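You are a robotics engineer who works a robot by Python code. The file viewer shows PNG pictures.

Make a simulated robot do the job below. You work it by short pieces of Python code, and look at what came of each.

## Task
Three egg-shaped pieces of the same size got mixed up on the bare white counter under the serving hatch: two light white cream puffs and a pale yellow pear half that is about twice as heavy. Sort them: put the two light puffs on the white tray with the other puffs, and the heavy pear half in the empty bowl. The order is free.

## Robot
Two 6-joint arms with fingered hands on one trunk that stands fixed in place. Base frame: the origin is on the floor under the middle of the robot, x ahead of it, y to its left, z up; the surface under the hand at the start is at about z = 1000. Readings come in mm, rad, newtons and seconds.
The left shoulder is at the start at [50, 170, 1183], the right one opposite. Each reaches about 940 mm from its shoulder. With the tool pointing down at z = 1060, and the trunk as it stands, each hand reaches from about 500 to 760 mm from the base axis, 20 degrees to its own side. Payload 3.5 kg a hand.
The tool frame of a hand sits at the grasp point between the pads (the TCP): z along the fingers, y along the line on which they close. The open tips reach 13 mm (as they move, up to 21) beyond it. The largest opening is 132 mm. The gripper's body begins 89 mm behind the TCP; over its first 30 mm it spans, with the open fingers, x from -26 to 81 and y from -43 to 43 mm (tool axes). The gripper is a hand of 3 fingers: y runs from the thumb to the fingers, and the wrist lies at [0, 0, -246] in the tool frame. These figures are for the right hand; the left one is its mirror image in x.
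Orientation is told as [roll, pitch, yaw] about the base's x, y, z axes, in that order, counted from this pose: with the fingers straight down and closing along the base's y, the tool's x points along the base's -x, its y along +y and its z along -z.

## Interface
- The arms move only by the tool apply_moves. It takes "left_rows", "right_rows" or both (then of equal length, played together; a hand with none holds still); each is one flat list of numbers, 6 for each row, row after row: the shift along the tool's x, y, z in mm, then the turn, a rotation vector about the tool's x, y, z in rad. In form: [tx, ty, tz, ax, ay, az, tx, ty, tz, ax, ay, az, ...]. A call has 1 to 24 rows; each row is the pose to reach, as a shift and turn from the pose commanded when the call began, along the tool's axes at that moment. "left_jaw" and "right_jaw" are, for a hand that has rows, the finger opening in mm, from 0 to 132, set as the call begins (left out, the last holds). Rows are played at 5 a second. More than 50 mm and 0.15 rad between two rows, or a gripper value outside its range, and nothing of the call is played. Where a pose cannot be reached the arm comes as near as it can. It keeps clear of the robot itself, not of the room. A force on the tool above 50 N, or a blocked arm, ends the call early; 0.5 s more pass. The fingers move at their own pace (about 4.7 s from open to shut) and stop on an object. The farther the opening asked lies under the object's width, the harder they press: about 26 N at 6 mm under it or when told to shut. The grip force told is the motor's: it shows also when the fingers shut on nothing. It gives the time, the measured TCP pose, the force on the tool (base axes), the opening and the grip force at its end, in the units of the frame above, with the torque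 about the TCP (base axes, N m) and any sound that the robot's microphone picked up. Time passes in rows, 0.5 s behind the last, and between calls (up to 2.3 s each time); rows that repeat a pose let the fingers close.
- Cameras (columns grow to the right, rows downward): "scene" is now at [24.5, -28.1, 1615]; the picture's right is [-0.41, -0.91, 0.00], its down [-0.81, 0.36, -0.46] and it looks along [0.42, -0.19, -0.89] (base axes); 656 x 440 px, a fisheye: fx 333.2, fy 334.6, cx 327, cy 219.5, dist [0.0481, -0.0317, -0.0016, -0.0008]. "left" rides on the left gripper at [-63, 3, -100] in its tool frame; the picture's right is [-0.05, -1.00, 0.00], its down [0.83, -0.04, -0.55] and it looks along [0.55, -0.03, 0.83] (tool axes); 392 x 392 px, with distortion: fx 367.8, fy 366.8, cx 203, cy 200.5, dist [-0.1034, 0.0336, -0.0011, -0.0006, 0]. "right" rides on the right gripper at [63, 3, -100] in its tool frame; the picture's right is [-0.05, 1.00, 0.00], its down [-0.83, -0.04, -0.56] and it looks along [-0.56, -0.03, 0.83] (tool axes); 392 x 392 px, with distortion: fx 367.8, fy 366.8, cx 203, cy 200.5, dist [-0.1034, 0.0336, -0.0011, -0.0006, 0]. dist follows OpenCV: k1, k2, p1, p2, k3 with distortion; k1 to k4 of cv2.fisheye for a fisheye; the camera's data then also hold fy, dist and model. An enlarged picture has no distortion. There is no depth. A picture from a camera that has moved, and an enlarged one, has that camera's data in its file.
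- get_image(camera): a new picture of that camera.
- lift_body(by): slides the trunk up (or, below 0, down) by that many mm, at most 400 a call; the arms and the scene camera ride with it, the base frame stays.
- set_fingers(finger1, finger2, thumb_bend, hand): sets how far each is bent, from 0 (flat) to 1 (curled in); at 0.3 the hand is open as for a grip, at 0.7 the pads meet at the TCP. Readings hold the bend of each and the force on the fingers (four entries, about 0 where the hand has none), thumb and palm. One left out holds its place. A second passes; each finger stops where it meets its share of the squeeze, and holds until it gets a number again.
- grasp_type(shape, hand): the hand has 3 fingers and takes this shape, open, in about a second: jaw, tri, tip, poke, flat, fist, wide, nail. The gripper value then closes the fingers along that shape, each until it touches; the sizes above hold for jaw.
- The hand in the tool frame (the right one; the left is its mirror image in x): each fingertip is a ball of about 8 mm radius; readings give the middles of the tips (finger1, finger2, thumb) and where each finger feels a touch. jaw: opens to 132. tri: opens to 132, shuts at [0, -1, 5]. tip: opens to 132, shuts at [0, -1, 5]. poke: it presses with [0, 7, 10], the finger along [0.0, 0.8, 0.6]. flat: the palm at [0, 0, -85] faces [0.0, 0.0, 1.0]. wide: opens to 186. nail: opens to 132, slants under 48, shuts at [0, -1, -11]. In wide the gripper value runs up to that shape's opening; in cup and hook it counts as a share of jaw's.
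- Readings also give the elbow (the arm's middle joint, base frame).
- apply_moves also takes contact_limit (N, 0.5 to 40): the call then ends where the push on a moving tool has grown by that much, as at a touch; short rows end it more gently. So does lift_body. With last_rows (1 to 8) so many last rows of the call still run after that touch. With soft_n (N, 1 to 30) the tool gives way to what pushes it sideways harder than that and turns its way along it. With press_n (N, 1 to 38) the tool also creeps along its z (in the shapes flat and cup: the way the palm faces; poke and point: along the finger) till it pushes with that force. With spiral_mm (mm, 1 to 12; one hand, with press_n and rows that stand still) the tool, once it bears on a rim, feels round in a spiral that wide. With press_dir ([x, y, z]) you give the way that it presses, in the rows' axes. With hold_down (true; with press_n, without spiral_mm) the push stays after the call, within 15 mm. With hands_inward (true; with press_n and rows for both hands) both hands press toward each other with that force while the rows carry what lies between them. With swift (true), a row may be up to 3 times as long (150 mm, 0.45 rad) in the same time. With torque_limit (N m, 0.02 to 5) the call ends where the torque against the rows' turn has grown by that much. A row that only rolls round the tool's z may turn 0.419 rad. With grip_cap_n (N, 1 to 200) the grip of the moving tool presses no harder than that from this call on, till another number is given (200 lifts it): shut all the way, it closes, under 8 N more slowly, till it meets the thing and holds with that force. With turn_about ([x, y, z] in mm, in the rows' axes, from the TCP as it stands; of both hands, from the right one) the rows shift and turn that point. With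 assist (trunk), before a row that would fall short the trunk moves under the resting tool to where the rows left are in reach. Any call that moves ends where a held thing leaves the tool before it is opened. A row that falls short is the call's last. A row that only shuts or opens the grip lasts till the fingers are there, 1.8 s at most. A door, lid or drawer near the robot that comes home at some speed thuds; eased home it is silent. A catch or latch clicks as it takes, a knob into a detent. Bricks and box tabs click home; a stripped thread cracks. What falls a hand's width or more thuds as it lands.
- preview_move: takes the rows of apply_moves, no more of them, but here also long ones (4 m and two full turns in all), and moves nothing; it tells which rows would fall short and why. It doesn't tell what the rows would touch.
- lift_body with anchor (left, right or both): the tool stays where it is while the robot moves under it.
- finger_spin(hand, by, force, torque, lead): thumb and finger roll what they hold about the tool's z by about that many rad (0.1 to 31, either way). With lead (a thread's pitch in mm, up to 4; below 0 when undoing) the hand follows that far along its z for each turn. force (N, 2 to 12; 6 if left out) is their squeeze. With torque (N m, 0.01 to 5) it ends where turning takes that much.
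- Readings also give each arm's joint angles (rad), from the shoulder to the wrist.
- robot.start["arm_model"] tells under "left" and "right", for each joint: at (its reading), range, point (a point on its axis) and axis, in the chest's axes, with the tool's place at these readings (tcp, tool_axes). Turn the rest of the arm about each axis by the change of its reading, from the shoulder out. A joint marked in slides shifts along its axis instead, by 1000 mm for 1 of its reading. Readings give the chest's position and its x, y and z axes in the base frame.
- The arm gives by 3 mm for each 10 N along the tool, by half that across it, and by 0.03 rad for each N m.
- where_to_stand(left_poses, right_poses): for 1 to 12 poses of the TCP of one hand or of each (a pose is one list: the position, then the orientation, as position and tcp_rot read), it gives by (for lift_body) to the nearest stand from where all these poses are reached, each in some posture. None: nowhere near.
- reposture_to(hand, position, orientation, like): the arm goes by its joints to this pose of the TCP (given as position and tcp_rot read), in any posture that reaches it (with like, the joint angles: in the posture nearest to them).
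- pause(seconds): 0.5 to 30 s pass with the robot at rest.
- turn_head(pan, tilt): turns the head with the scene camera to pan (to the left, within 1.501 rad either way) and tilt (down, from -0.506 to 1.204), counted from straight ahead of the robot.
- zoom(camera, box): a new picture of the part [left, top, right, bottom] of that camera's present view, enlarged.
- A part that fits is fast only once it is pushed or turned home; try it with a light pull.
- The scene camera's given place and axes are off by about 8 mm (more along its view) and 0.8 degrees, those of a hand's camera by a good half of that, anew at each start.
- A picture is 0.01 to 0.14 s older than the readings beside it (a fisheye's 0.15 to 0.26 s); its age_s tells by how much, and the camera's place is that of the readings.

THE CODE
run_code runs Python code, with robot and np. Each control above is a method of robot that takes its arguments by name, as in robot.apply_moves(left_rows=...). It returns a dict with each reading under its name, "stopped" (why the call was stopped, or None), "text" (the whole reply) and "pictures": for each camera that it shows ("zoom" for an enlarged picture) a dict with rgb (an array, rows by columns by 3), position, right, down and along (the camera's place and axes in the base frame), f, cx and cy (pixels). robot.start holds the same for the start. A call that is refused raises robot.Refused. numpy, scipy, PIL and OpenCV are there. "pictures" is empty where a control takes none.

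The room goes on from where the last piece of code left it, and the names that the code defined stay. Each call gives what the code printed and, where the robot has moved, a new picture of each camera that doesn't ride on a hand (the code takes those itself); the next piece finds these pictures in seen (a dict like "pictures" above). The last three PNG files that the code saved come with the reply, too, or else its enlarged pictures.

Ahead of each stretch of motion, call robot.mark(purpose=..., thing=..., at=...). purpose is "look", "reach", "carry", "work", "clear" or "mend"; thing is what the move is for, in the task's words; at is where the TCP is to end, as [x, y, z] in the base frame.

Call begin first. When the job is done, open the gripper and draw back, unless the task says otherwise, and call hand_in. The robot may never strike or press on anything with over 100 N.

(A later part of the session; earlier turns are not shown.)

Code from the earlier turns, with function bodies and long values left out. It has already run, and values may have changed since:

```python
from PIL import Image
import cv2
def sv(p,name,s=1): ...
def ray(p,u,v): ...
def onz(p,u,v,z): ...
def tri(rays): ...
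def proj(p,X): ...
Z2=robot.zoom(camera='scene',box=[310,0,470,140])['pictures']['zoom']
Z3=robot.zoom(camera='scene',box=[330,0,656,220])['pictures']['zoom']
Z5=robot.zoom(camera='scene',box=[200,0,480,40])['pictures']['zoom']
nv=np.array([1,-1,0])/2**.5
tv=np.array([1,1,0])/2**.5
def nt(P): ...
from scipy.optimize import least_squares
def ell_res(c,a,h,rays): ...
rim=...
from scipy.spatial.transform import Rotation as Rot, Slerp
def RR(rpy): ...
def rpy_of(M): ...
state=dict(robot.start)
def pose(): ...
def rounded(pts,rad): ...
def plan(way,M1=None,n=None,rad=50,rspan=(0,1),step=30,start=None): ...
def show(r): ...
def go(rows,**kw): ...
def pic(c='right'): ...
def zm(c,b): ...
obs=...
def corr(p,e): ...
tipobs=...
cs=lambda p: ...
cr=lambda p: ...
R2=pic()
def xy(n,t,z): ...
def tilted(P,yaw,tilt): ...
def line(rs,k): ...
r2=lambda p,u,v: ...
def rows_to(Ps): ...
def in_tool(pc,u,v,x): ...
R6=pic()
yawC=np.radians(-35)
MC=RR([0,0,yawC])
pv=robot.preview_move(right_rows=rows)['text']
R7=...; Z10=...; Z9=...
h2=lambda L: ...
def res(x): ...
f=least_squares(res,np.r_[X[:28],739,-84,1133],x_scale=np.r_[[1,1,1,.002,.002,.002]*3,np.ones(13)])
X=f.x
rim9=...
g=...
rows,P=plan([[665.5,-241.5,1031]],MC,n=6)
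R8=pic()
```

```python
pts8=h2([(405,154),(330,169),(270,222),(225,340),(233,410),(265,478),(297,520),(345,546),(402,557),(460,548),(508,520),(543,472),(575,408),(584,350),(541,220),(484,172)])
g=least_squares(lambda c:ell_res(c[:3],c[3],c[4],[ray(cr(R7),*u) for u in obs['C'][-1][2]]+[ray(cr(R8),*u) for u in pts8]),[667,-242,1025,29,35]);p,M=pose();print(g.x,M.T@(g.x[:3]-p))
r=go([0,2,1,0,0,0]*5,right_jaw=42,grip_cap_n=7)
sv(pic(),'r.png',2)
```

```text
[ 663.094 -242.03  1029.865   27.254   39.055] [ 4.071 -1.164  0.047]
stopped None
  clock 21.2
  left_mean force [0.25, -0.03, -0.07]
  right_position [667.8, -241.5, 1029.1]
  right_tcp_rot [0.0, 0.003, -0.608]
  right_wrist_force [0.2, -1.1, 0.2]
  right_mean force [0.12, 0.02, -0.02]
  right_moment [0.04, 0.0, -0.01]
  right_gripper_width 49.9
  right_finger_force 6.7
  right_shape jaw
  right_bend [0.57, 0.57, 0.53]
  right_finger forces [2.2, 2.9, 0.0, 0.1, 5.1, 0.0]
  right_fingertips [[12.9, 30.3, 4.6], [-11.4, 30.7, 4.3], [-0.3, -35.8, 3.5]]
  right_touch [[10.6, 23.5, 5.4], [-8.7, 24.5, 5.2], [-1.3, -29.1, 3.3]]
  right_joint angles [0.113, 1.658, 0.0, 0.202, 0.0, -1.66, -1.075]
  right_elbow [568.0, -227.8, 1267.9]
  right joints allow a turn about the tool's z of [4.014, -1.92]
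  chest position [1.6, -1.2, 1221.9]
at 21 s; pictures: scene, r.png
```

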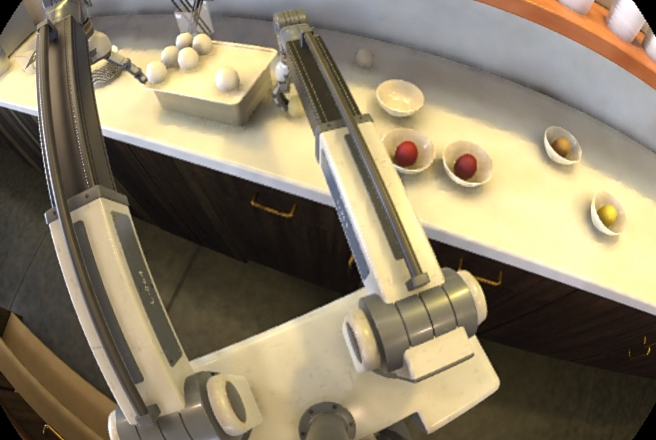

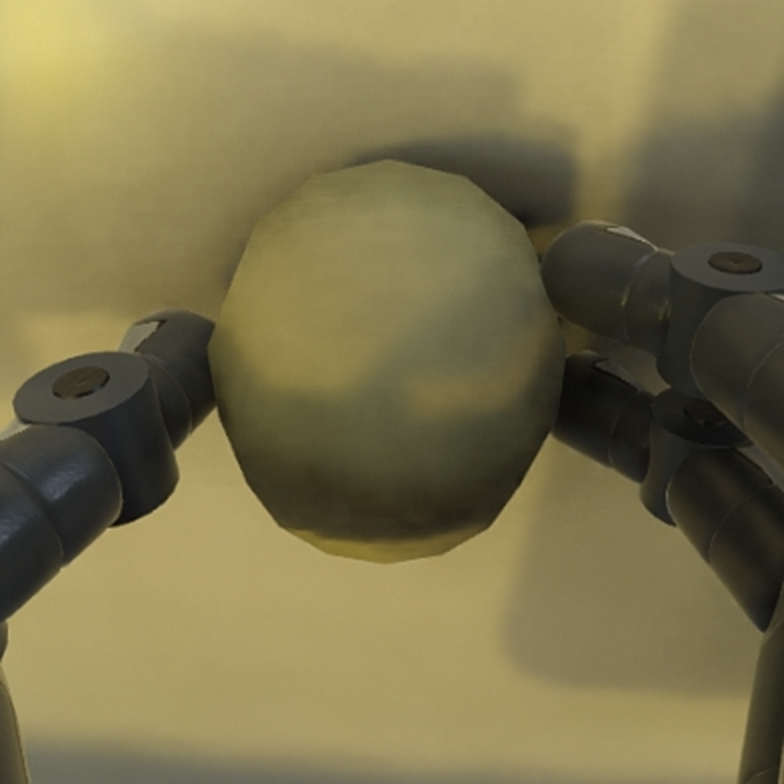

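```python
Z5b=zm('scene',[200,0,480,40]);Z3b=zm('scene',[330,0,656,220])
print(Z5['position'],Z5b['position'],Z5['along'],Z5b['along'])
def edge_low(p,cols,lo,hi):
    im=p['rgb'].astype(float);out=[]
    for u in cols:
        c=(im[:,u-1:u+2,2]).mean(1);rb=(im[:,u,0]-im[:,u,2])
        idx=[v for v in range(lo,hi) if rb[v]>35]
        v0=max(idx);w=np.arange(v0-4,v0+7);gk=np.clip(c[w+1]-c[w],0,None)**2
        out.append((u,((w+.5)*gk).sum()/gk.sum()))
    return out
def slope(p,pts):
    s=[(lambda d:d[2]/(d@nv))(ray(cs(p),*q)[1]) for q in pts];az=[(lambda d:(d@tv)/(d@nv))(ray(cs(p),*q)[1]) for q in pts]
    return np.mean(s),np.std(s),np.mean(az),np.polyfit(az,s,1)
for a,b,cols,lo,hi in [(Z5,Z5b,range(400,650,5),100,330),(Z3,Z3b,range(20,300,5),330,450)]:
    s1=slope(a,edge_low(a,cols,lo,hi));s2=slope(b,edge_low(b,cols,lo,hi));o1,o2=nt(cs(a)['position']),nt(cs(b)['position'])
    n=((o2[2]-s2[0]*o2[0])-(o1[2]-s1[0]*o1[0]))/(s1[0]-s2[0]);print(s1,s2,'ledge n',n,'z',o1[2]+s1[0]*(n-o1[0]))
p,M=pose();W=p+M@[0,0,-246]
ZW=zm('scene',[255,0,335,70]);im=ZW['rgb'].copy()
for rr,col in ((0,(255,0,0)),(30,(0,255,0)),(40,(0,0,255))):
  for yy in (-30,30):
    for a in np.linspace(0,2*np.pi,40):
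        q=proj(cs(ZW),W+Rot.from_euler('z',-.115).apply([rr*np.cos(a),yy,rr*np.sin(a)]));cv2.circle(im,(int(q[0]),int(q[1])),1,col,-1)
Image.fromarray(im).save('z1.png');sv(Z5b,'z2.png')
```

```text
[  24.5  -28.1 1615. ] [  24.6  -28.3 1654.2] [ 0.42  -0.189 -0.887] [ 0.42  -0.189 -0.888]
(np.float64(-0.3394177763898006), np.float64(0.0004182237506977399), np.float64(0.07496381408571731), array([ 0.005, -0.34 ])) (np.float64(-0.3913056849670653), np.float64(0.00045994602946458505), np.float64(0.05847170571942633), array([ 0.005, -0.392])) ledge n 798.577647950378 z 1354.6538126156127
(np.float64(-0.3394287915342315), np.float64(0.0009403432429522802), np.float64(-0.028467631649500846), array([ 0.005, -0.339])) (np.float64(-0.3913502526580463), np.float64(0.0010197563237440955), np.float64(-0.050955242477373874), array([ 0.005, -0.391])) ledge n 798.0886063543094 z 1354.811468320754
at 21 s; pictures: z1.png, z2.png
```

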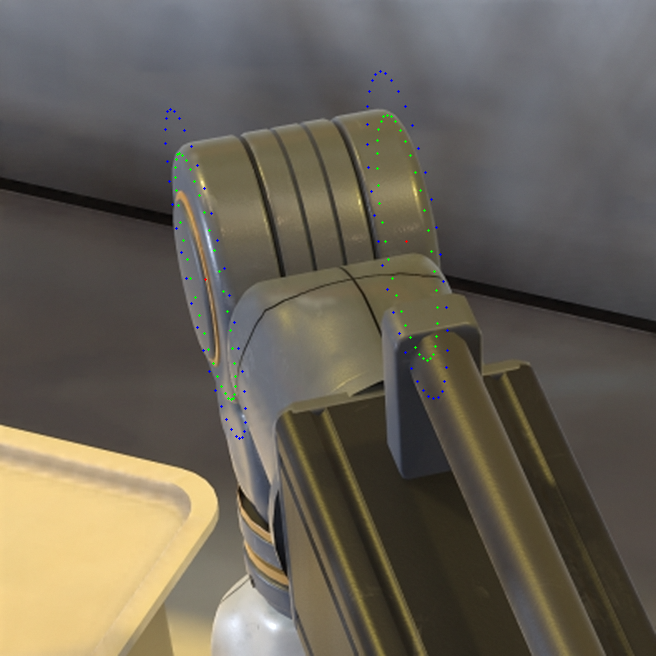

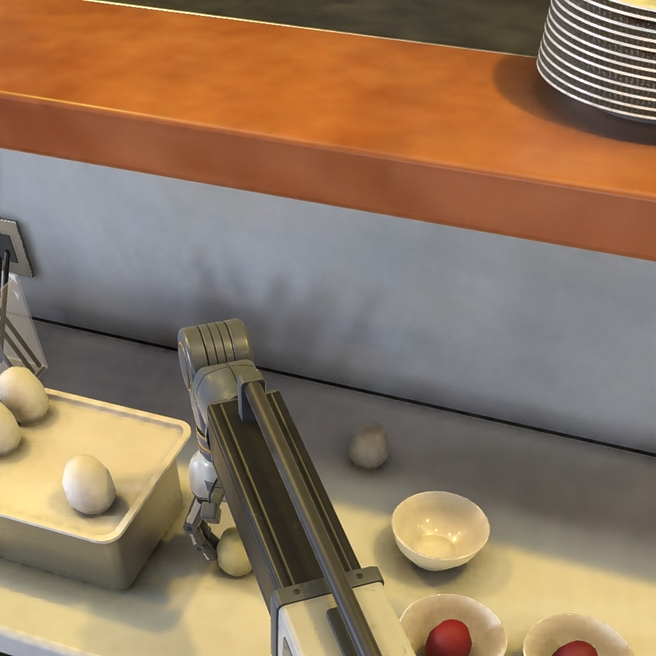

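```python
BW=np.array([572,-504,1037.])
robot.mark(purpose='carry',thing='pear half to the empty bowl',at=[572,-504,1037])
p,_=pose();yawB=np.radians(-33)
rows,P=plan([[p[0],p[1],1108],[572,-504,1108],[572,-504,1096]],tilted(BW,yawB,np.radians(10)),rad=60,rspan=(0.1,0.7))
for q,M in P: print(nt(q),nt(q+M@[0,0,-246]))
pv=robot.preview_move(right_rows=rows)['text'];print(pv)
if 'every row' in pv:
    r=go(rows+rows[-6:]*4)
    R9=pic();sv(R9,'r.png',2);Z11=zm('scene',[335,20,465,150]);sv(Z11,'z1.png')
```

```text
[ 642.972  301.44  1034.032] [ 643.699  301.57  1280.031]
[ 642.972  301.44  1045.814] [ 643.699  301.57  1291.813]
[ 643.531  300.24  1064.374] [ 643.963  300.31  1310.374]
[ 647.43   291.857 1087.71 ] [ 642.545  290.841 1333.659]
[ 656.598  272.153 1103.665] [ 645.965  269.935 1349.425]
[ 667.953  247.746 1107.971] [ 651.584  244.305 1353.402]
[ 679.511  222.904 1108.   ] [ 657.42   218.217 1352.961]
[ 691.069  198.061 1108.   ] [ 663.274  192.105 1352.352]
[ 702.627  173.218 1108.   ] [ 669.15   165.973 1351.604]
[ 714.186  148.376 1108.   ] [ 675.05   139.82  1350.716]
[ 725.744  123.533 1108.   ] [ 684.021  114.37  1350.263]
[ 737.302   98.691 1107.969] [ 695.579   89.527 1350.232]
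[ 747.879   75.956 1107.029] [ 706.156   66.792 1349.292]
[ 755.538   59.494 1104.443] [ 713.815   50.33  1346.705]
[ 759.96    49.989 1099.991] [ 718.237   40.825 1342.253]
[ 760.847   48.083 1096.   ] [ 719.124   38.92  1338.263]
every row is in reach
right fingertips at the last pose, as now bent (base frame): [[577.0, -471.0, 1090.0], [597.0, -484.0, 1094.0], [550.0, -532.0, 1093.0]]
stopped None
  clock 25.7
  left_mean force [0.24, 0.11, 0.0]
  right_position [568.5, -502.0, 1097.3]
  right_tcp_rot [0.0, -0.175, -0.582]
  right_wrist_force [0.2, 0.4, -0.2]
  right_mean force [0.03, 0.17, -0.77]
  right_moment [0.02, 0.02, -0.01]
  right_gripper_width 48.5
  right_finger_force 7.1
  right_shape jaw
  right_bend [0.57, 0.57, 0.54]
  right_finger forces [2.5, 3.4, 0.0, 0.0, 5.7, 0.0]
  right_fingertips [[12.9, 30.3, 4.6], [-12.3, 28.9, 5.2], [-0.3, -35.8, 3.5]]
  right_touch [[9.5, 23.0, 4.7], [-10.5, 23.9, 5.2], [0.3, -29.6, 3.6]]
  right_joint angles [0.569, 1.775, 0.0, 0.164, -0.003, -1.599, -1.559]
  right_elbow [449.2, -424.6, 1320.9]
  right joints allow a turn about the tool's z of [4.538, -1.396]
  chest position [1.2, 0.5, 1222.6]
at 26 s; pictures: scene, r.png, z1.png
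```

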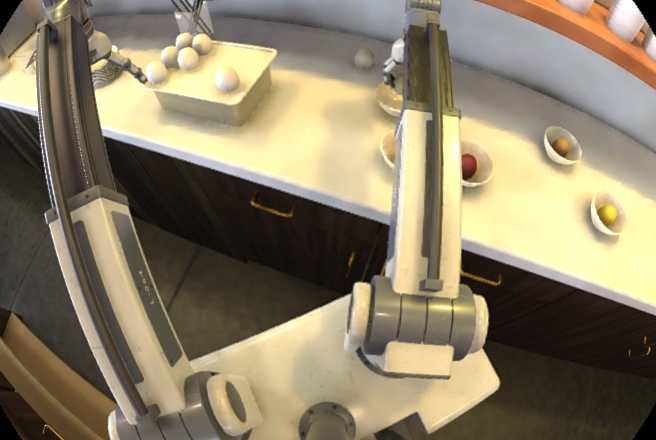

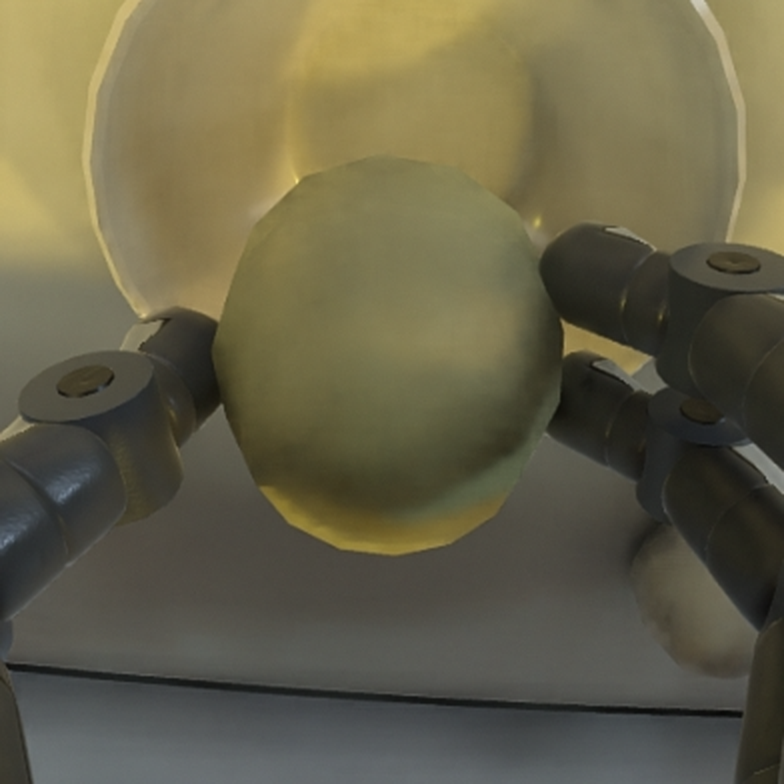

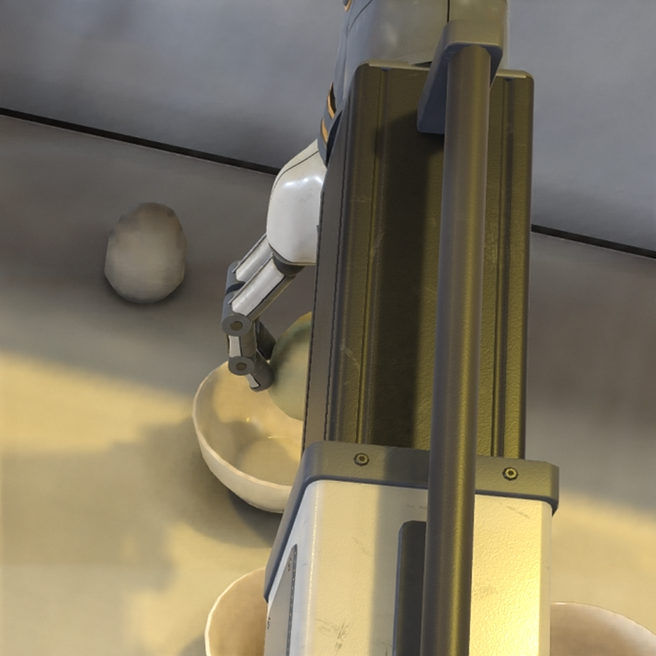

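```python
r=robot.pause(seconds=3);state.update(r);print(r['right_mean force'],r['left_mean force'],r['right_gripper_width'])
rimR=h2([(126,0),(97,62),(86,120),(83,165),(90,230),(103,293),(122,328),(705,0),(732,55),(744,110),(746,175),(736,235),(652,362)])
def rr_(x):
    return np.r_[[np.linalg.norm(onz(cr(R9),*q,x[2])[:2]-x[:2])-x[3] for q in rimR],[0.3*(np.linalg.norm(onz(cs(Z9),*q,x[2])[:2]-x[:2])-x[3]) for q in rim9]]
g=least_squares(rr_,[572,-504,1049,66]);print(g.x,g.fun)
print([onz(cr(R9),*q,1003) for q in h2([(288,110),(535,120),(410,105)])])
print([np.linalg.norm(onz(cr(R9),*q,g.x[2])[:2]-g.x[:2]) for q in h2([(92,165),(737,175)])])
```

```text
[0.06, 0.03, -0.75] [-0.04, 0.14, -0.04] 48.5
[ 573.245 -503.897 1050.594   68.686] [-0.489 -0.727 -1.276 -1.169 -0.561  2.421  3.357  0.25   0.402  0.178
  0.287  0.814  0.14  -0.746 -1.01  -1.231 -1.488 -1.614 -1.718 -1.686
 -1.504 -1.21  -0.56  -0.171  0.246  0.24   0.184  0.491  0.409 -0.248
 -0.477]
[array([ 548.048, -523.405, 1003.   ]), array([ 587.909, -474.882, 1003.   ]), array([ 565.702, -498.172, 1003.   ])]
[np.float64(65.7388603107548), np.float64(67.11923682486777)]
at 29 s; pictures: scene
```

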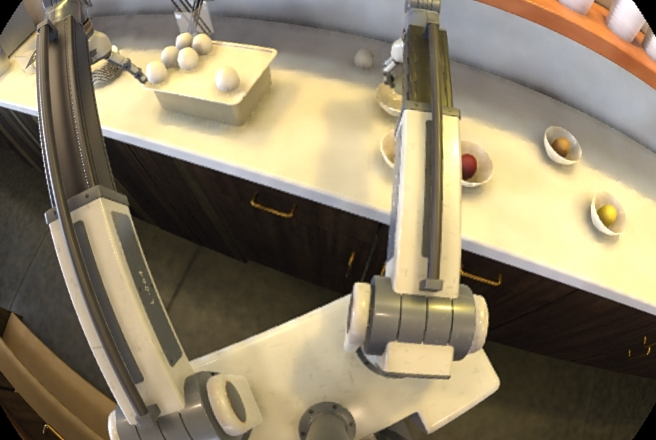

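```python
zs=[1092,1082,1072,1062,1054,1049,1045]+list(np.arange(1043,1024,-2))
tl=[10,9.5,8.5,7,5.5,4.5]+[4]*20
fr=[.15,.45,.75]+[1]*30
p,_=pose()
rows=rows_to([(np.r_[p[:2]+(np.array([572,-503])-p[:2])*k,z],tilted(BW,yawB,np.radians(t))) for z,t,k in zip(zs,tl,fr)])
r=go(rows,contact_limit=2.2)
R10=pic();sv(R10,'r.png',2);sv(zm('scene',[335,20,465,150]),'z1.png')
```

```text
stopped stopped in row 14 (right hand): the force on the tool changed by as much as was asked; the commanded pose now lies on the row's line, as far along as the tool got
  clock 32.8
  right_position [572.3, -504.6, 1036.0]
  right_tcp_rot [0.002, -0.076, -0.577]
  right_wrist_force [-0.5, 1.1, 0.5]
  right_moment [0.0, 0.0, -0.03]
  right_gripper_width 48.5
  right_finger_force 7.1
  right_shape jaw
  right_bend [0.57, 0.57, 0.54]
  right_finger forces [3.1, 3.3, 0.0, 0.0, 6.2, 0.1]
  right_fingertips [[12.4, 29.0, 5.3], [-12.3, 28.9, 5.2], [-0.3, -35.8, 3.5]]
  right_touch [[10.0, 23.3, 4.3], [-9.1, 24.0, 4.7], [-0.1, -28.9, 4.2]]
  right_joint angles [0.569, 1.672, 0.0, 0.183, 0.0, -1.595, -1.564]
  right_elbow [472.9, -439.8, 1274.0]
  right joints allow a turn about the tool's z of [4.538, -1.396]
  chest position [1.2, 0.5, 1222.6]
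at 33 s; pictures: scene, r.png, z1.png
```

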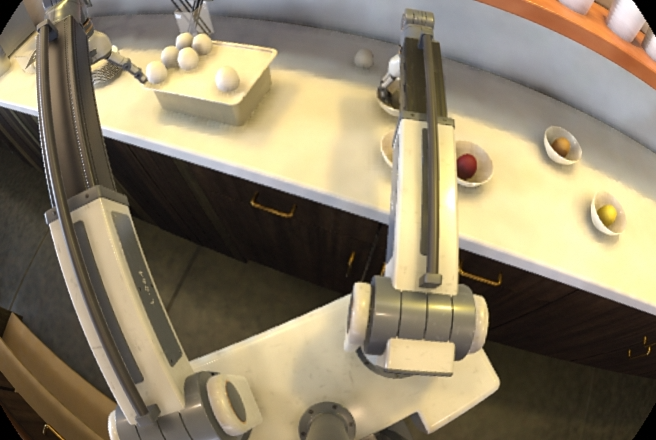

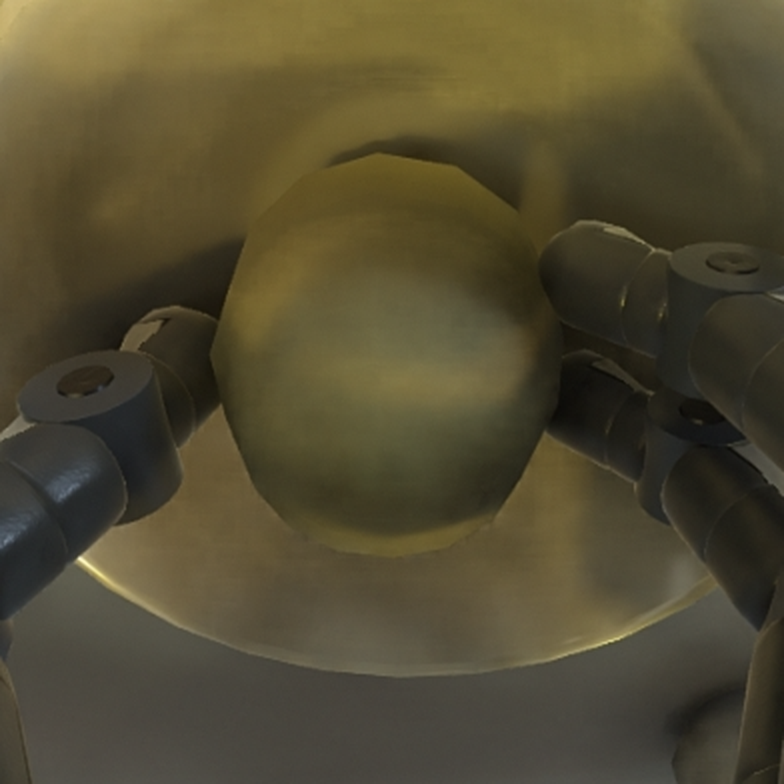

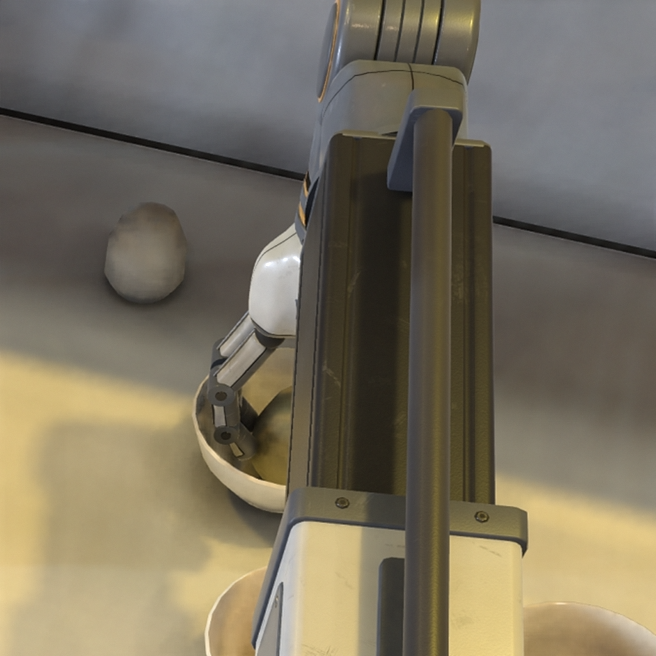

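```python
robot.mark(purpose='clear',thing='pear half in the bowl',at=[572,-504,1110])
r=go([0,0,0,0,0,0],right_jaw=63)
sv(pic(),'r0.png',2)
Bc=np.array([787,-513,1024.]);dB=np.r_[Bc[:2]-[50,-170],0];dB/=np.linalg.norm(dB);yB=np.arctan2(dB[1],dB[0])
MB=tilted(Bc,yB,np.radians(33))
preB=Bc-dB*68+[0,0,60]
p,_=pose()
rows,P=plan([[p[0],p[1],1118],preB],MB,rad=42,rspan=(0.0,0.95))
for q,M in P: w=nt(q+M@[0,0,-246]);print(q,w,np.hypot(798-w[0],max(0,1355-w[2])))
pv=robot.preview_move(right_rows=rows)['text'];print(pv)
```

```text
stopped None
  clock 34.7
  left_mean force [0.06, -0.06, -0.13]
  right_position [572.6, -504.2, 1037.7]
  right_tcp_rot [0.004, -0.076, -0.577]
  right_wrist_force [-0.7, -1.6, 3.2]
  right_mean force [-0.3, -0.25, 1.41]
  right_moment [0.05, -0.09, 0.0]
  right_gripper_width 60.9
  right_finger_force 0.0
  right_shape jaw
  right_bend [0.53, 0.52, 0.5]
  right_finger forces [5.4, 4.0, 0.0, 0.1, 8.2, 0.0]
  right_fingertips [[11.5, 37.8, 5.0], [-11.7, 37.7, 5.5], [0.0, -40.0, 3.2]]
  right_touch [[14.5, 58.1, -10.1], [-13.7, 58.6, -10.2], [-4.4, -43.3, 13.2]]
  right_joint angles [0.571, 1.674, 0.0, 0.183, 0.002, -1.595, -1.566]
  right_elbow [468.6, -438.3, 1273.8]
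  right joints allow a turn about the tool's z of [4.538, -1.396]
  chest position [0.9, 0.6, 1222.7]
[ 572.6   -504.2   1044.881] [ 739.273   42.304 1289.808] 87.74360325581738
[ 572.6   -504.2   1063.327] [ 728.88    39.051 1306.988] 84.15943151407106
[ 574.238 -503.987 1090.617] [ 714.637   35.327 1331.505] 86.61063550035823
[ 592.509 -501.607 1109.729] [ 710.53    44.535 1346.67 ] 87.86562230385378
[ 620.092 -498.015 1107.429] [ 712.547   60.986 1339.331] 86.87737633858221
[ 647.361 -494.464 1101.359] [ 714.843   77.012 1327.154] 87.69574694241342
[ 674.63  -490.913 1095.29 ] [ 717.681   92.894 1313.939] 90.20576051764812
[ 701.08  -487.468 1089.402] [ 721.019  108.191 1300.163] 94.51506598181753
[ 718.669 -485.178 1085.487] [ 725.381  119.185 1291.8  ] 96.26899832505548
[ 725.35  -484.308 1084.   ] [ 729.49   124.524 1290.313] 94.22322250432207
every row is in reach
right fingertips at the last pose, as now bent (base frame): [[735.0, -447.0, 1072.0], [753.0, -455.0, 1085.0], [710.0, -521.0, 1080.0]]
at 35 s; pictures: scene, r0.png
```

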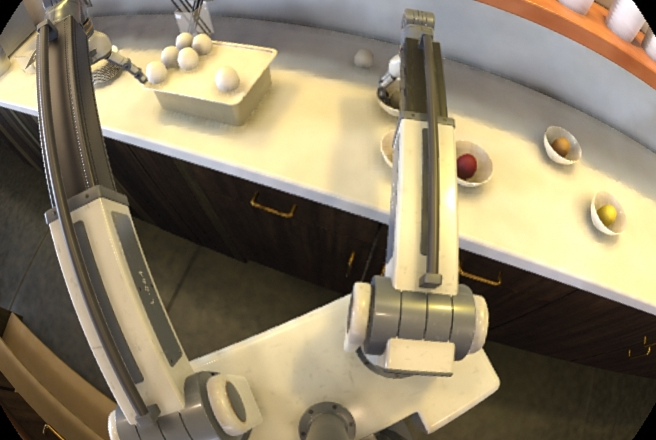

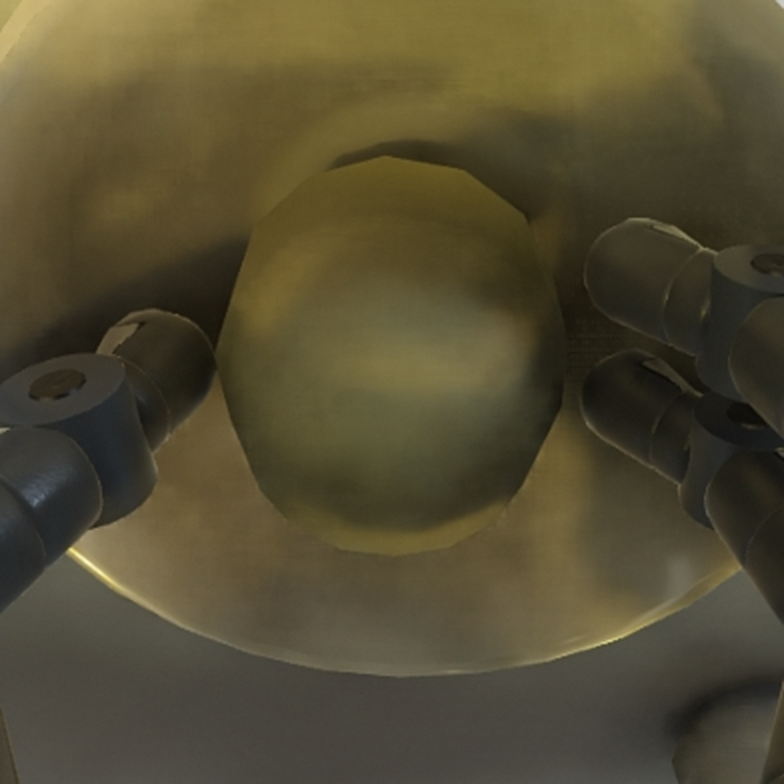

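```python
p,_=pose()
rows=rows_to([(p+[0,0,dz],tilted(BW,yawB,np.radians(t))) for dz,t in [(1,4.3),(3,4.3),(7,4.3),(14,4.6),(24,5.5),(36,7),(47,8.5),(53,9.5)]])
r=go(rows,right_jaw=57)
sv(pic(),'r.png',2);sv(zm('scene',[335,20,465,150]),'z1.png')
```

```text
stopped stopped in row 3 (right hand): the held thing left the tool; the commanded pose is now the measured one
  clock 35.6
  right_position [572.6, -503.4, 1043.6]
  right_tcp_rot [0.002, -0.076, -0.577]
  right_wrist_force [-0.6, 0.1, -0.3]
  right_moment [0.02, 0.02, 0.01]
  right_gripper_width 56.9
  right_finger_force 0.1
  right_shape jaw
  right_bend [0.53, 0.53, 0.53]
  right_finger forces [0.0, 0.0, 0.1, 0.1, 0.0, 0.0]
  right_fingertips [[12.4, 36.2, 5.4], [-12.2, 36.5, 5.7], [-0.4, -37.8, 4.0]]
  right_joint angles [0.567, 1.682, 0.0, 0.183, 0.0, -1.606, -1.564]
  right_elbow [470.9, -438.5, 1279.8]
  right joints allow a turn about the tool's z of [4.538, -1.396]
  chest position [1.2, 0.5, 1222.6]
at 36 s; pictures: scene, r.png, z1.png
```

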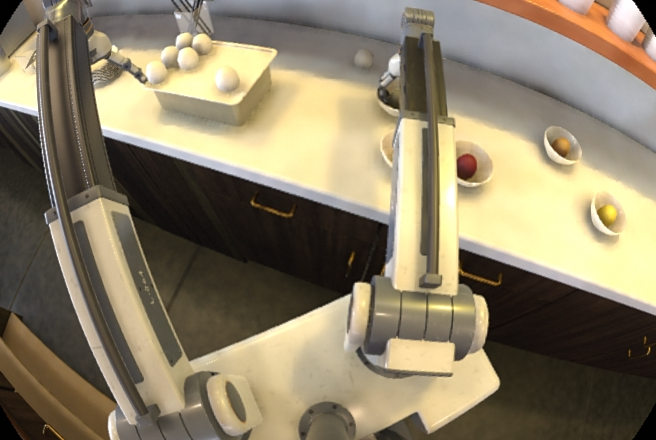

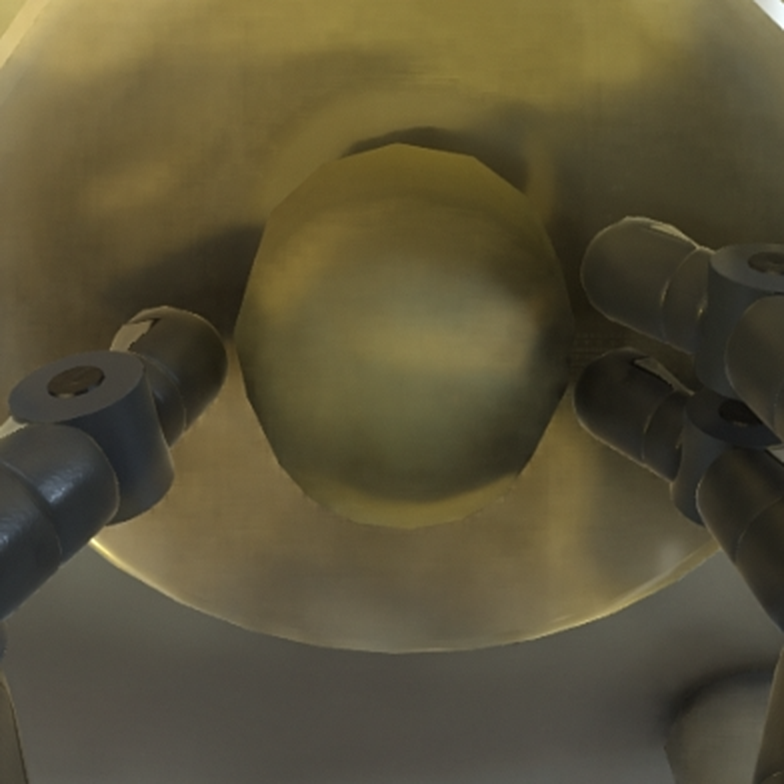

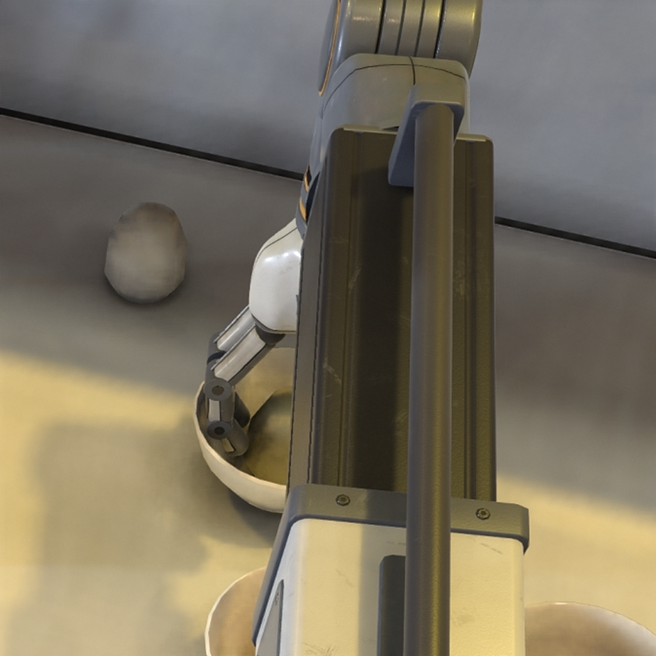

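```python
p,_=pose()
rows,P=plan([[p[0],p[1],1120],preB],MB,rad=38,rspan=(0.0,0.95))
print([round(float(np.hypot(798-nt(q+M@[0,0,-246])[0],max(0,1355-(q+M@[0,0,-246])[2])))) for q,M in P])
pv=robot.preview_move(right_rows=rows)['text'];print(pv)
if 'every row' in pv:
    robot.mark(purpose='reach',thing='white cream puff near the wall',at=[787,-513,1027])
    r=go(rows)
    R11=pic();sv(R11,'r.png',2);sv(zm('scene',[300,0,460,150]),'z1.png')
```

```text
[84, 82, 86, 87, 86, 87, 90, 94, 96, 94]
every row is in reach
right fingertips at the last pose, as now bent (base frame): [[734.0, -448.0, 1072.0], [752.0, -457.0, 1086.0], [711.0, -519.0, 1080.0]]
stopped None
  clock 38.0
  right_position [726.4, -482.6, 1083.4]
  right_tcp_rot [0.0, -0.575, -0.43]
  right_wrist_force [-0.1, 0.2, -0.1]
  right_moment [-0.02, 0.04, 0.0]
  right_gripper_width 57.3
  right_finger_force 0.1
  right_shape jaw
  right_bend [0.53, 0.53, 0.53]
  right_finger forces [0.0, 0.1, 0.0, 0.0, 0.1, 0.0]
  right_fingertips [[11.8, 36.8, 5.1], [-12.2, 36.5, 5.7], [-0.4, -37.8, 4.0]]
  right_joint angles [0.435, 1.684, 0.0, 0.194, 0.0, -1.107, -1.573]
  right_elbow [512.4, -386.6, 1283.1]
  right joints allow a turn about the tool's z of [4.538, -1.396]
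  chest position [1.4, 0.6, 1222.6]
at 38 s; pictures: scene, r.png, z1.png
```

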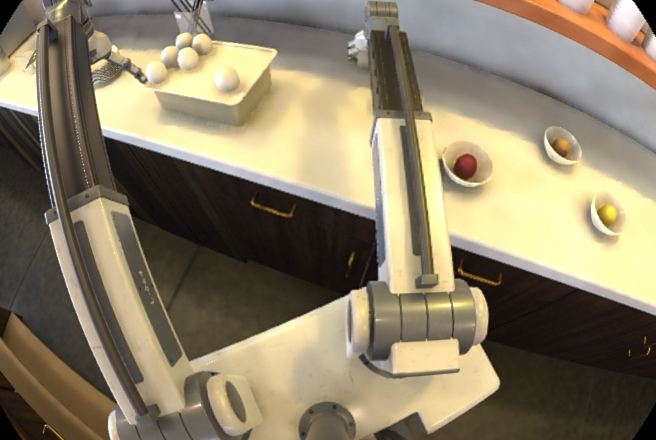

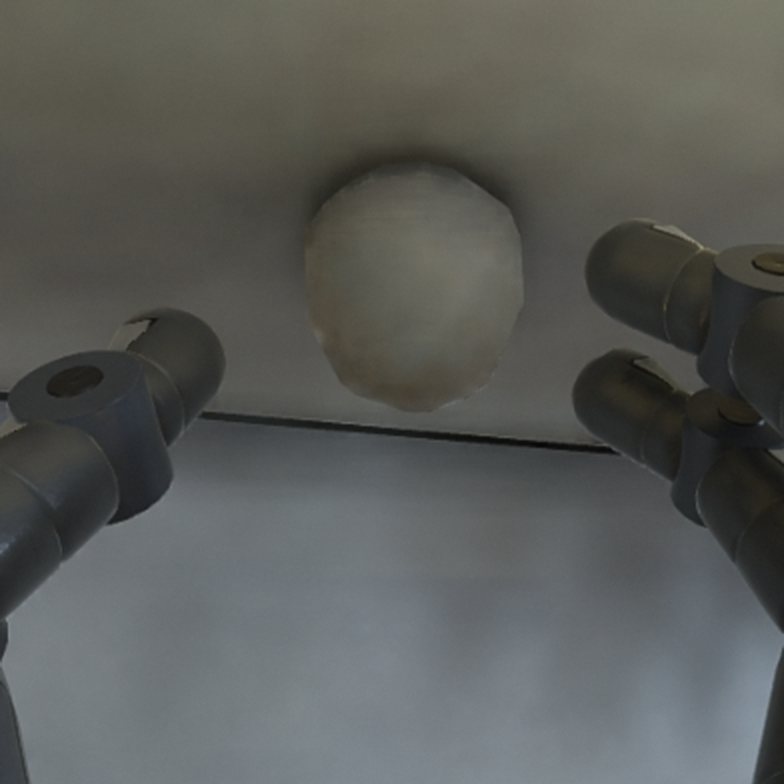

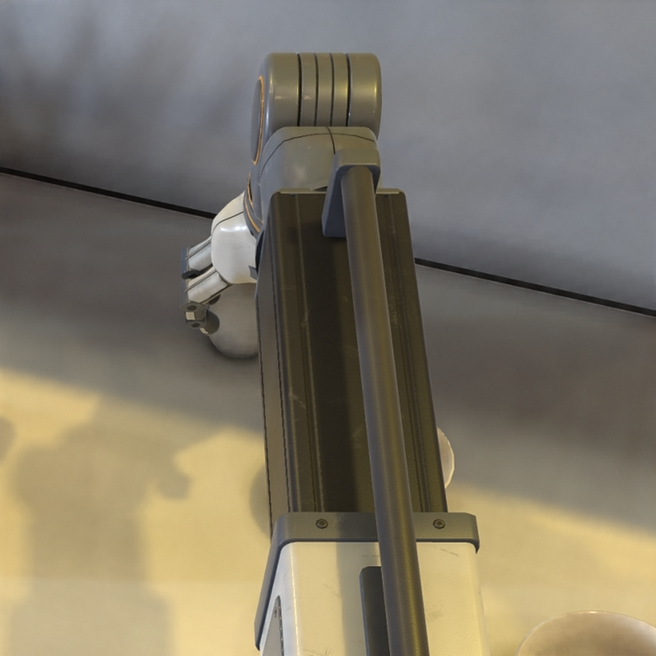

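```python
p11=h2([(415,163),(375,167),(335,195),(308,225),(305,290),(315,335),(340,382),(375,402),(420,412),(462,398),(490,380),(523,302),(520,240),(508,207),(458,170)])
rs=[ray(cr(R11),*u) for u in p11]
g=least_squares(lambda c:ell_res(c[:3],X[18],X[19],rs),Bc);print('size only',g.x,np.abs(g.fun).max())
rs9=[ray(cr(R9),*u) for u in h2([(632,575),(640,615),(662,650),(695,673),(730,677),(645,535)])]
allr=rs+rs9+[ray(cr(p) if c=='r' else cs(p),*u) for c,p,pts in obs['B'] for u in pts]
g=least_squares(lambda c:ell_res(c[:3],c[3],c[4],allr),np.r_[Bc,30,36]);print('all',g.x,np.abs(g.fun).max())
g=least_squares(lambda c:ell_res(np.r_[c[:2],1026],c[2],c[3],rs),np.r_[Bc[:2],30,36]);print('z fixed',g.x,np.abs(g.fun).max())
```

```text
size only [ 785.968 -511.774 1027.594] 1.8598538551580894
all [ 786.035 -511.719 1026.877   30.373   35.229] 2.5520628421179055
z fixed [ 788.584 -513.021   30.876   35.648] 1.6238502035092885
at 38 s; pictures: none, as the robot has not moved
```

```python
G=np.array([787,-512.2,1024.5])-MB@[0,-2,4.5]
rows,P=plan([G],MB,n=8)
pv=robot.preview_move(right_rows=rows)['text'];print(G,pv)
if 'every row' in pv:
    robot.mark(purpose='reach',thing='white cream puff near the wall',at=[float(x) for x in G])
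    r=go(rows,right_jaw=86)
    R12=pic();sv(R12,'r.png',2)
    print(proj(cr(R12),[786.5,-512,1026.5])*2)
```

```text
[ 785.622 -509.353 1028.274] every row is in reach
right fingertips at the last pose, as now bent (base frame): [[794.0, -475.0, 1018.0], [812.0, -484.0, 1031.0], [771.0, -546.0, 1025.0]]
stopped None
  clock 40.1
  right_position [783.5, -510.2, 1029.1]
  right_tcp_rot [0.001, -0.577, -0.439]
  right_wrist_force [0.5, -0.6, -0.7]
  right_moment [0.01, 0.01, -0.06]
  right_gripper_width 83.7
  right_finger_force 0.1
  right_shape jaw
  right_bend [0.44, 0.44, 0.45]
  right_finger forces [0.0, 0.1, 0.1, 0.0, 0.0, 0.0]
  right_fingertips [[12.1, 50.4, 5.4], [-11.7, 51.8, 5.5], [-0.9, -52.9, 4.4]]
  right_joint angles [0.433, 1.592, 0.0, 0.253, -0.005, -1.016, -1.562]
  right_elbow [570.8, -412.9, 1233.9]
  right joints allow a turn about the tool's z of [4.538, -1.396]
  chest position [1.4, 0.6, 1222.6]
[413.234 353.495]
at 40 s; pictures: scene, r.png
```

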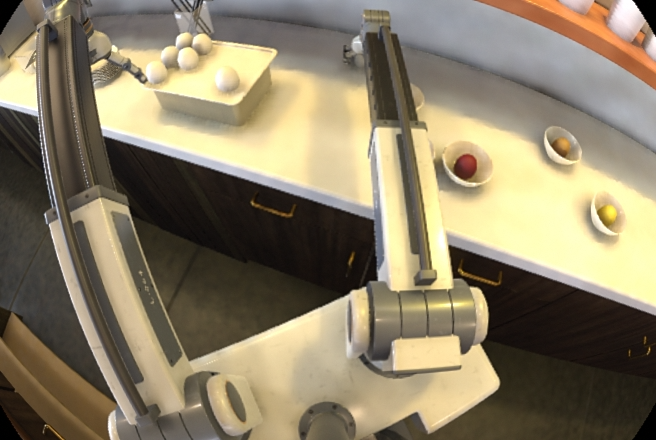

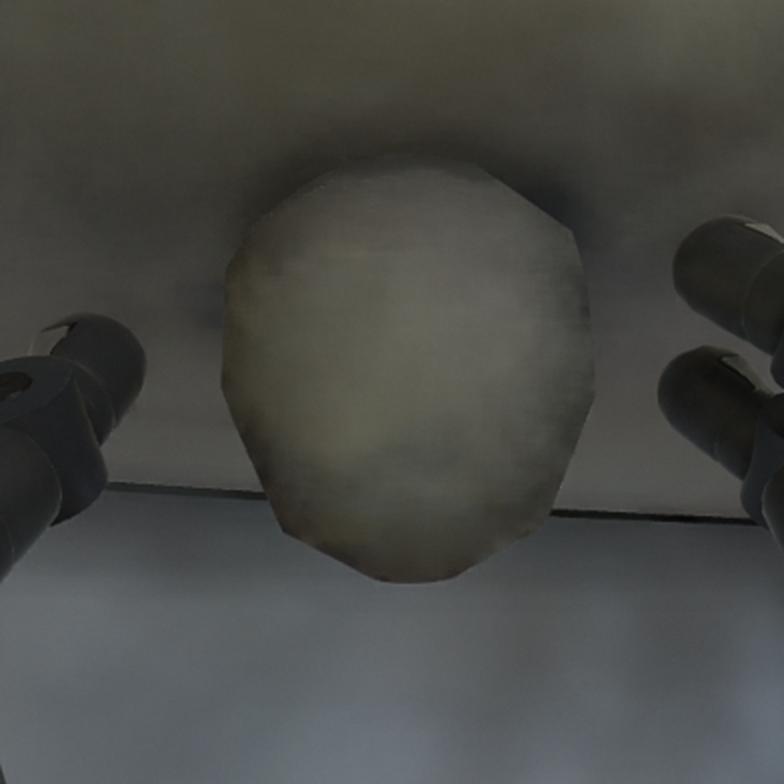

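```python
r=go([0,3,1.5,0,0,0]*5,right_jaw=45,grip_cap_n=6)
sv(pic(),'r.png',2)
TB=xy(685,510,1134);MTB=RR([0,np.radians(-33),np.radians(12)])
p,_=pose();q0=nt(p)
rows,P=plan([xy(q0[0]-3,q0[1],1062),xy(790,270,1140),xy(735,390,1188),xy(685,510,1188),xy(685,510,1156)],MTB,rad=45,rspan=(0.12,0.88),step=33)
for q,M in P: w=nt(q+M@[0,0,-246]);print(nt(q),w,round(np.hypot(max(0,798-w[0]),max(0,1355-w[2]))),nt(q+M@[81,0,-89]))
print(robot.preview_move(right_rows=rows)['text'])
```

```text
stopped None
  clock 41.6
  left_mean force [-0.04, -0.06, -0.02]
  right_position [786.9, -508.2, 1025.9]
  right_tcp_rot [0.001, -0.577, -0.439]
  right_wrist_force [0.2, -0.9, -0.7]
  right_mean force [-0.2, 0.07, -0.09]
  right_moment [-0.01, 0.0, 0.02]
  right_gripper_width 53.2
  right_finger_force 5.6
  right_shape jaw
  right_bend [0.55, 0.55, 0.53]
  right_finger forces [2.5, 2.5, 0.0, 0.0, 5.1, 0.0]
  right_fingertips [[11.0, 33.2, 4.2], [-11.2, 32.8, 5.1], [0.3, -36.6, 3.9]]
  right_touch [[10.3, 26.5, 5.7], [-9.7, 27.1, 4.8], [1.1, -29.9, 4.1]]
  right_joint angles [0.429, 1.588, 0.0, 0.255, -0.007, -1.012, -1.557]
  right_elbow [573.2, -408.3, 1231.1]
  right joints allow a turn about the tool's z of [4.538, -1.396]
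  chest position [1.4, 0.5, 1222.6]
[ 915.226  197.167 1030.645] [ 789.085  151.374 1236.818] 119 [ 805.736  157.551 1061.05 ]
[ 912.877  198.086 1041.278] [ 786.736  152.293 1247.451] 108 [ 803.387  158.47  1071.682]
[ 906.116  201.531 1056.542] [ 779.974  155.738 1262.716] 94 [ 796.625  161.915 1086.947]
[ 892.242  209.353 1073.379] [ 766.101  163.561 1279.552] 82 [ 782.752  169.738 1103.783]
[ 870.839  221.98  1088.642] [ 747.15   169.958 1294.823] 79 [ 763.468  176.942 1119.053]
[ 847.582  235.796 1103.418] [ 726.947  177.07  1309.608] 84 [ 742.851  184.921 1133.837]
[ 824.324  249.611 1118.193] [ 707.107  184.361 1324.394] 96 [ 722.552  193.055 1148.622]
[ 802.517  265.904 1132.547] [ 689.072  194.327 1338.758] 110 [ 704.011  203.838 1162.985]
[ 784.41   287.073 1145.608] [ 675.08   209.387 1351.83 ] 123 [ 689.469  219.686 1176.055]
[ 770.659  312.198 1156.879] [ 665.773  228.638 1363.113] 132 [ 679.57   239.693 1187.337]
[ 758.59   338.532 1167.413] [ 658.464  249.351 1373.659] 140 [ 671.628  261.128 1197.881]
[ 746.5    365.028 1177.488] [ 651.437  270.498 1383.747] 147 [ 663.929  282.961 1207.967]
[ 734.344  392.46  1184.456] [ 644.63   292.866 1390.729] 153 [ 656.414  305.978 1214.947]
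[ 722.274  420.612 1187.721] [ 638.18   316.257 1394.008] 160 [ 649.22   329.977 1218.224]
[ 710.396  449.051 1188.   ] [ 632.175  340.25  1394.301] 166 [ 642.44   354.537 1218.515]
[ 699.255  475.788 1187.688] [ 626.283  363.422 1394.001] 172 [ 635.856  378.163 1218.214]
[ 690.739  496.227 1182.227] [ 617.767  383.861 1388.54 ] 180 [ 627.34   398.601 1212.753]
[ 686.223  507.065 1170.62 ] [ 613.252  394.699 1376.933] 185 [ 622.824  409.439 1201.146]
[ 685.092  509.78  1160.463] [ 612.12   397.413 1366.776] 186 [ 621.693  412.154 1190.989]
[ 685.  510. 1156.] [ 612.029  397.634 1362.313] 186 [ 621.601  412.374 1186.526]
every row is in reach
right fingertips at the last pose, as now bent (base frame): [[831.0, -93.0, 1145.0], [851.0, -89.0, 1158.0], [855.0, -160.0, 1153.0]]
at 42 s; pictures: scene, r.png
```

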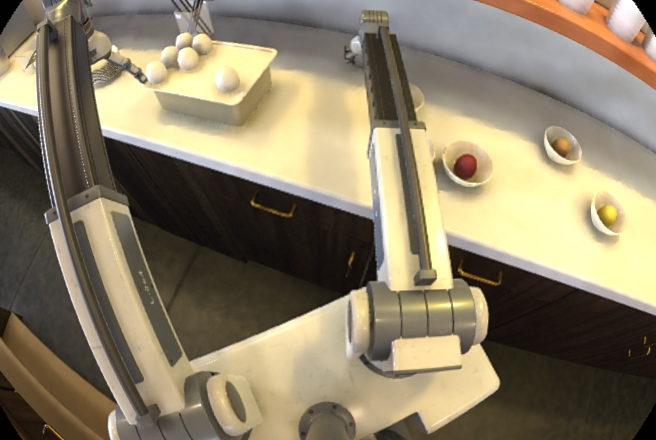

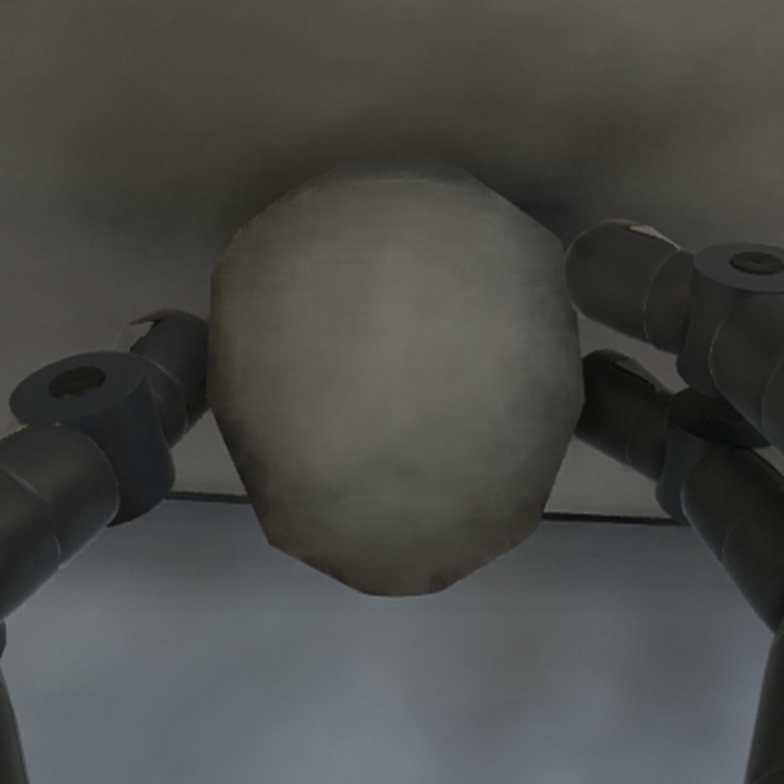

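```python
robot.mark(purpose='carry',thing='second white cream puff to the white tray',at=[float(x) for x in TB])
r=go(rows)
r=robot.pause(seconds=2.5);state.update(r);print('weight',r['right_mean force'],r['left_mean force'],r['right_gripper_width'])
R13=pic();sv(R13,'r.png',2);sv(zm('scene',[140,0,310,140]),'z1.png');sv(zm('scene',[345,45,505,205]),'z2.png')
```

```text
stopped None
  clock 46.1
  right_position [846.2, -122.4, 1155.9]
  right_tcp_rot [-0.002, -0.58, 0.211]
  right_wrist_force [1.2, 1.0, -0.2]
  right_moment [0.0, 0.01, 0.03]
  right_gripper_width 53.2
  right_finger_force 5.4
  right_shape jaw
  right_bend [0.55, 0.55, 0.53]
  right_finger forces [2.4, 2.6, 0.0, 0.1, 5.2, 0.0]
  right_fingertips [[11.0, 33.2, 4.2], [-11.2, 32.8, 5.1], [0.3, -36.6, 3.9]]
  right_touch [[10.2, 27.4, 5.4], [-9.9, 26.8, 5.2], [1.4, -31.0, 3.4]]
  right_joint angles [-0.03, 1.78, 0.0, 0.258, 0.103, -1.21, -1.759]
  right_elbow [615.8, -154.8, 1342.1]
  right joints allow a turn about the tool's z of [4.712, -1.222]
  chest position [1.5, 1.0, 1222.6]
weight [-0.14, 0.23, -0.38] [-0.01, 0.09, -0.33] 53.2
at 49 s; pictures: scene, r.png, z1.png, z2.png
```

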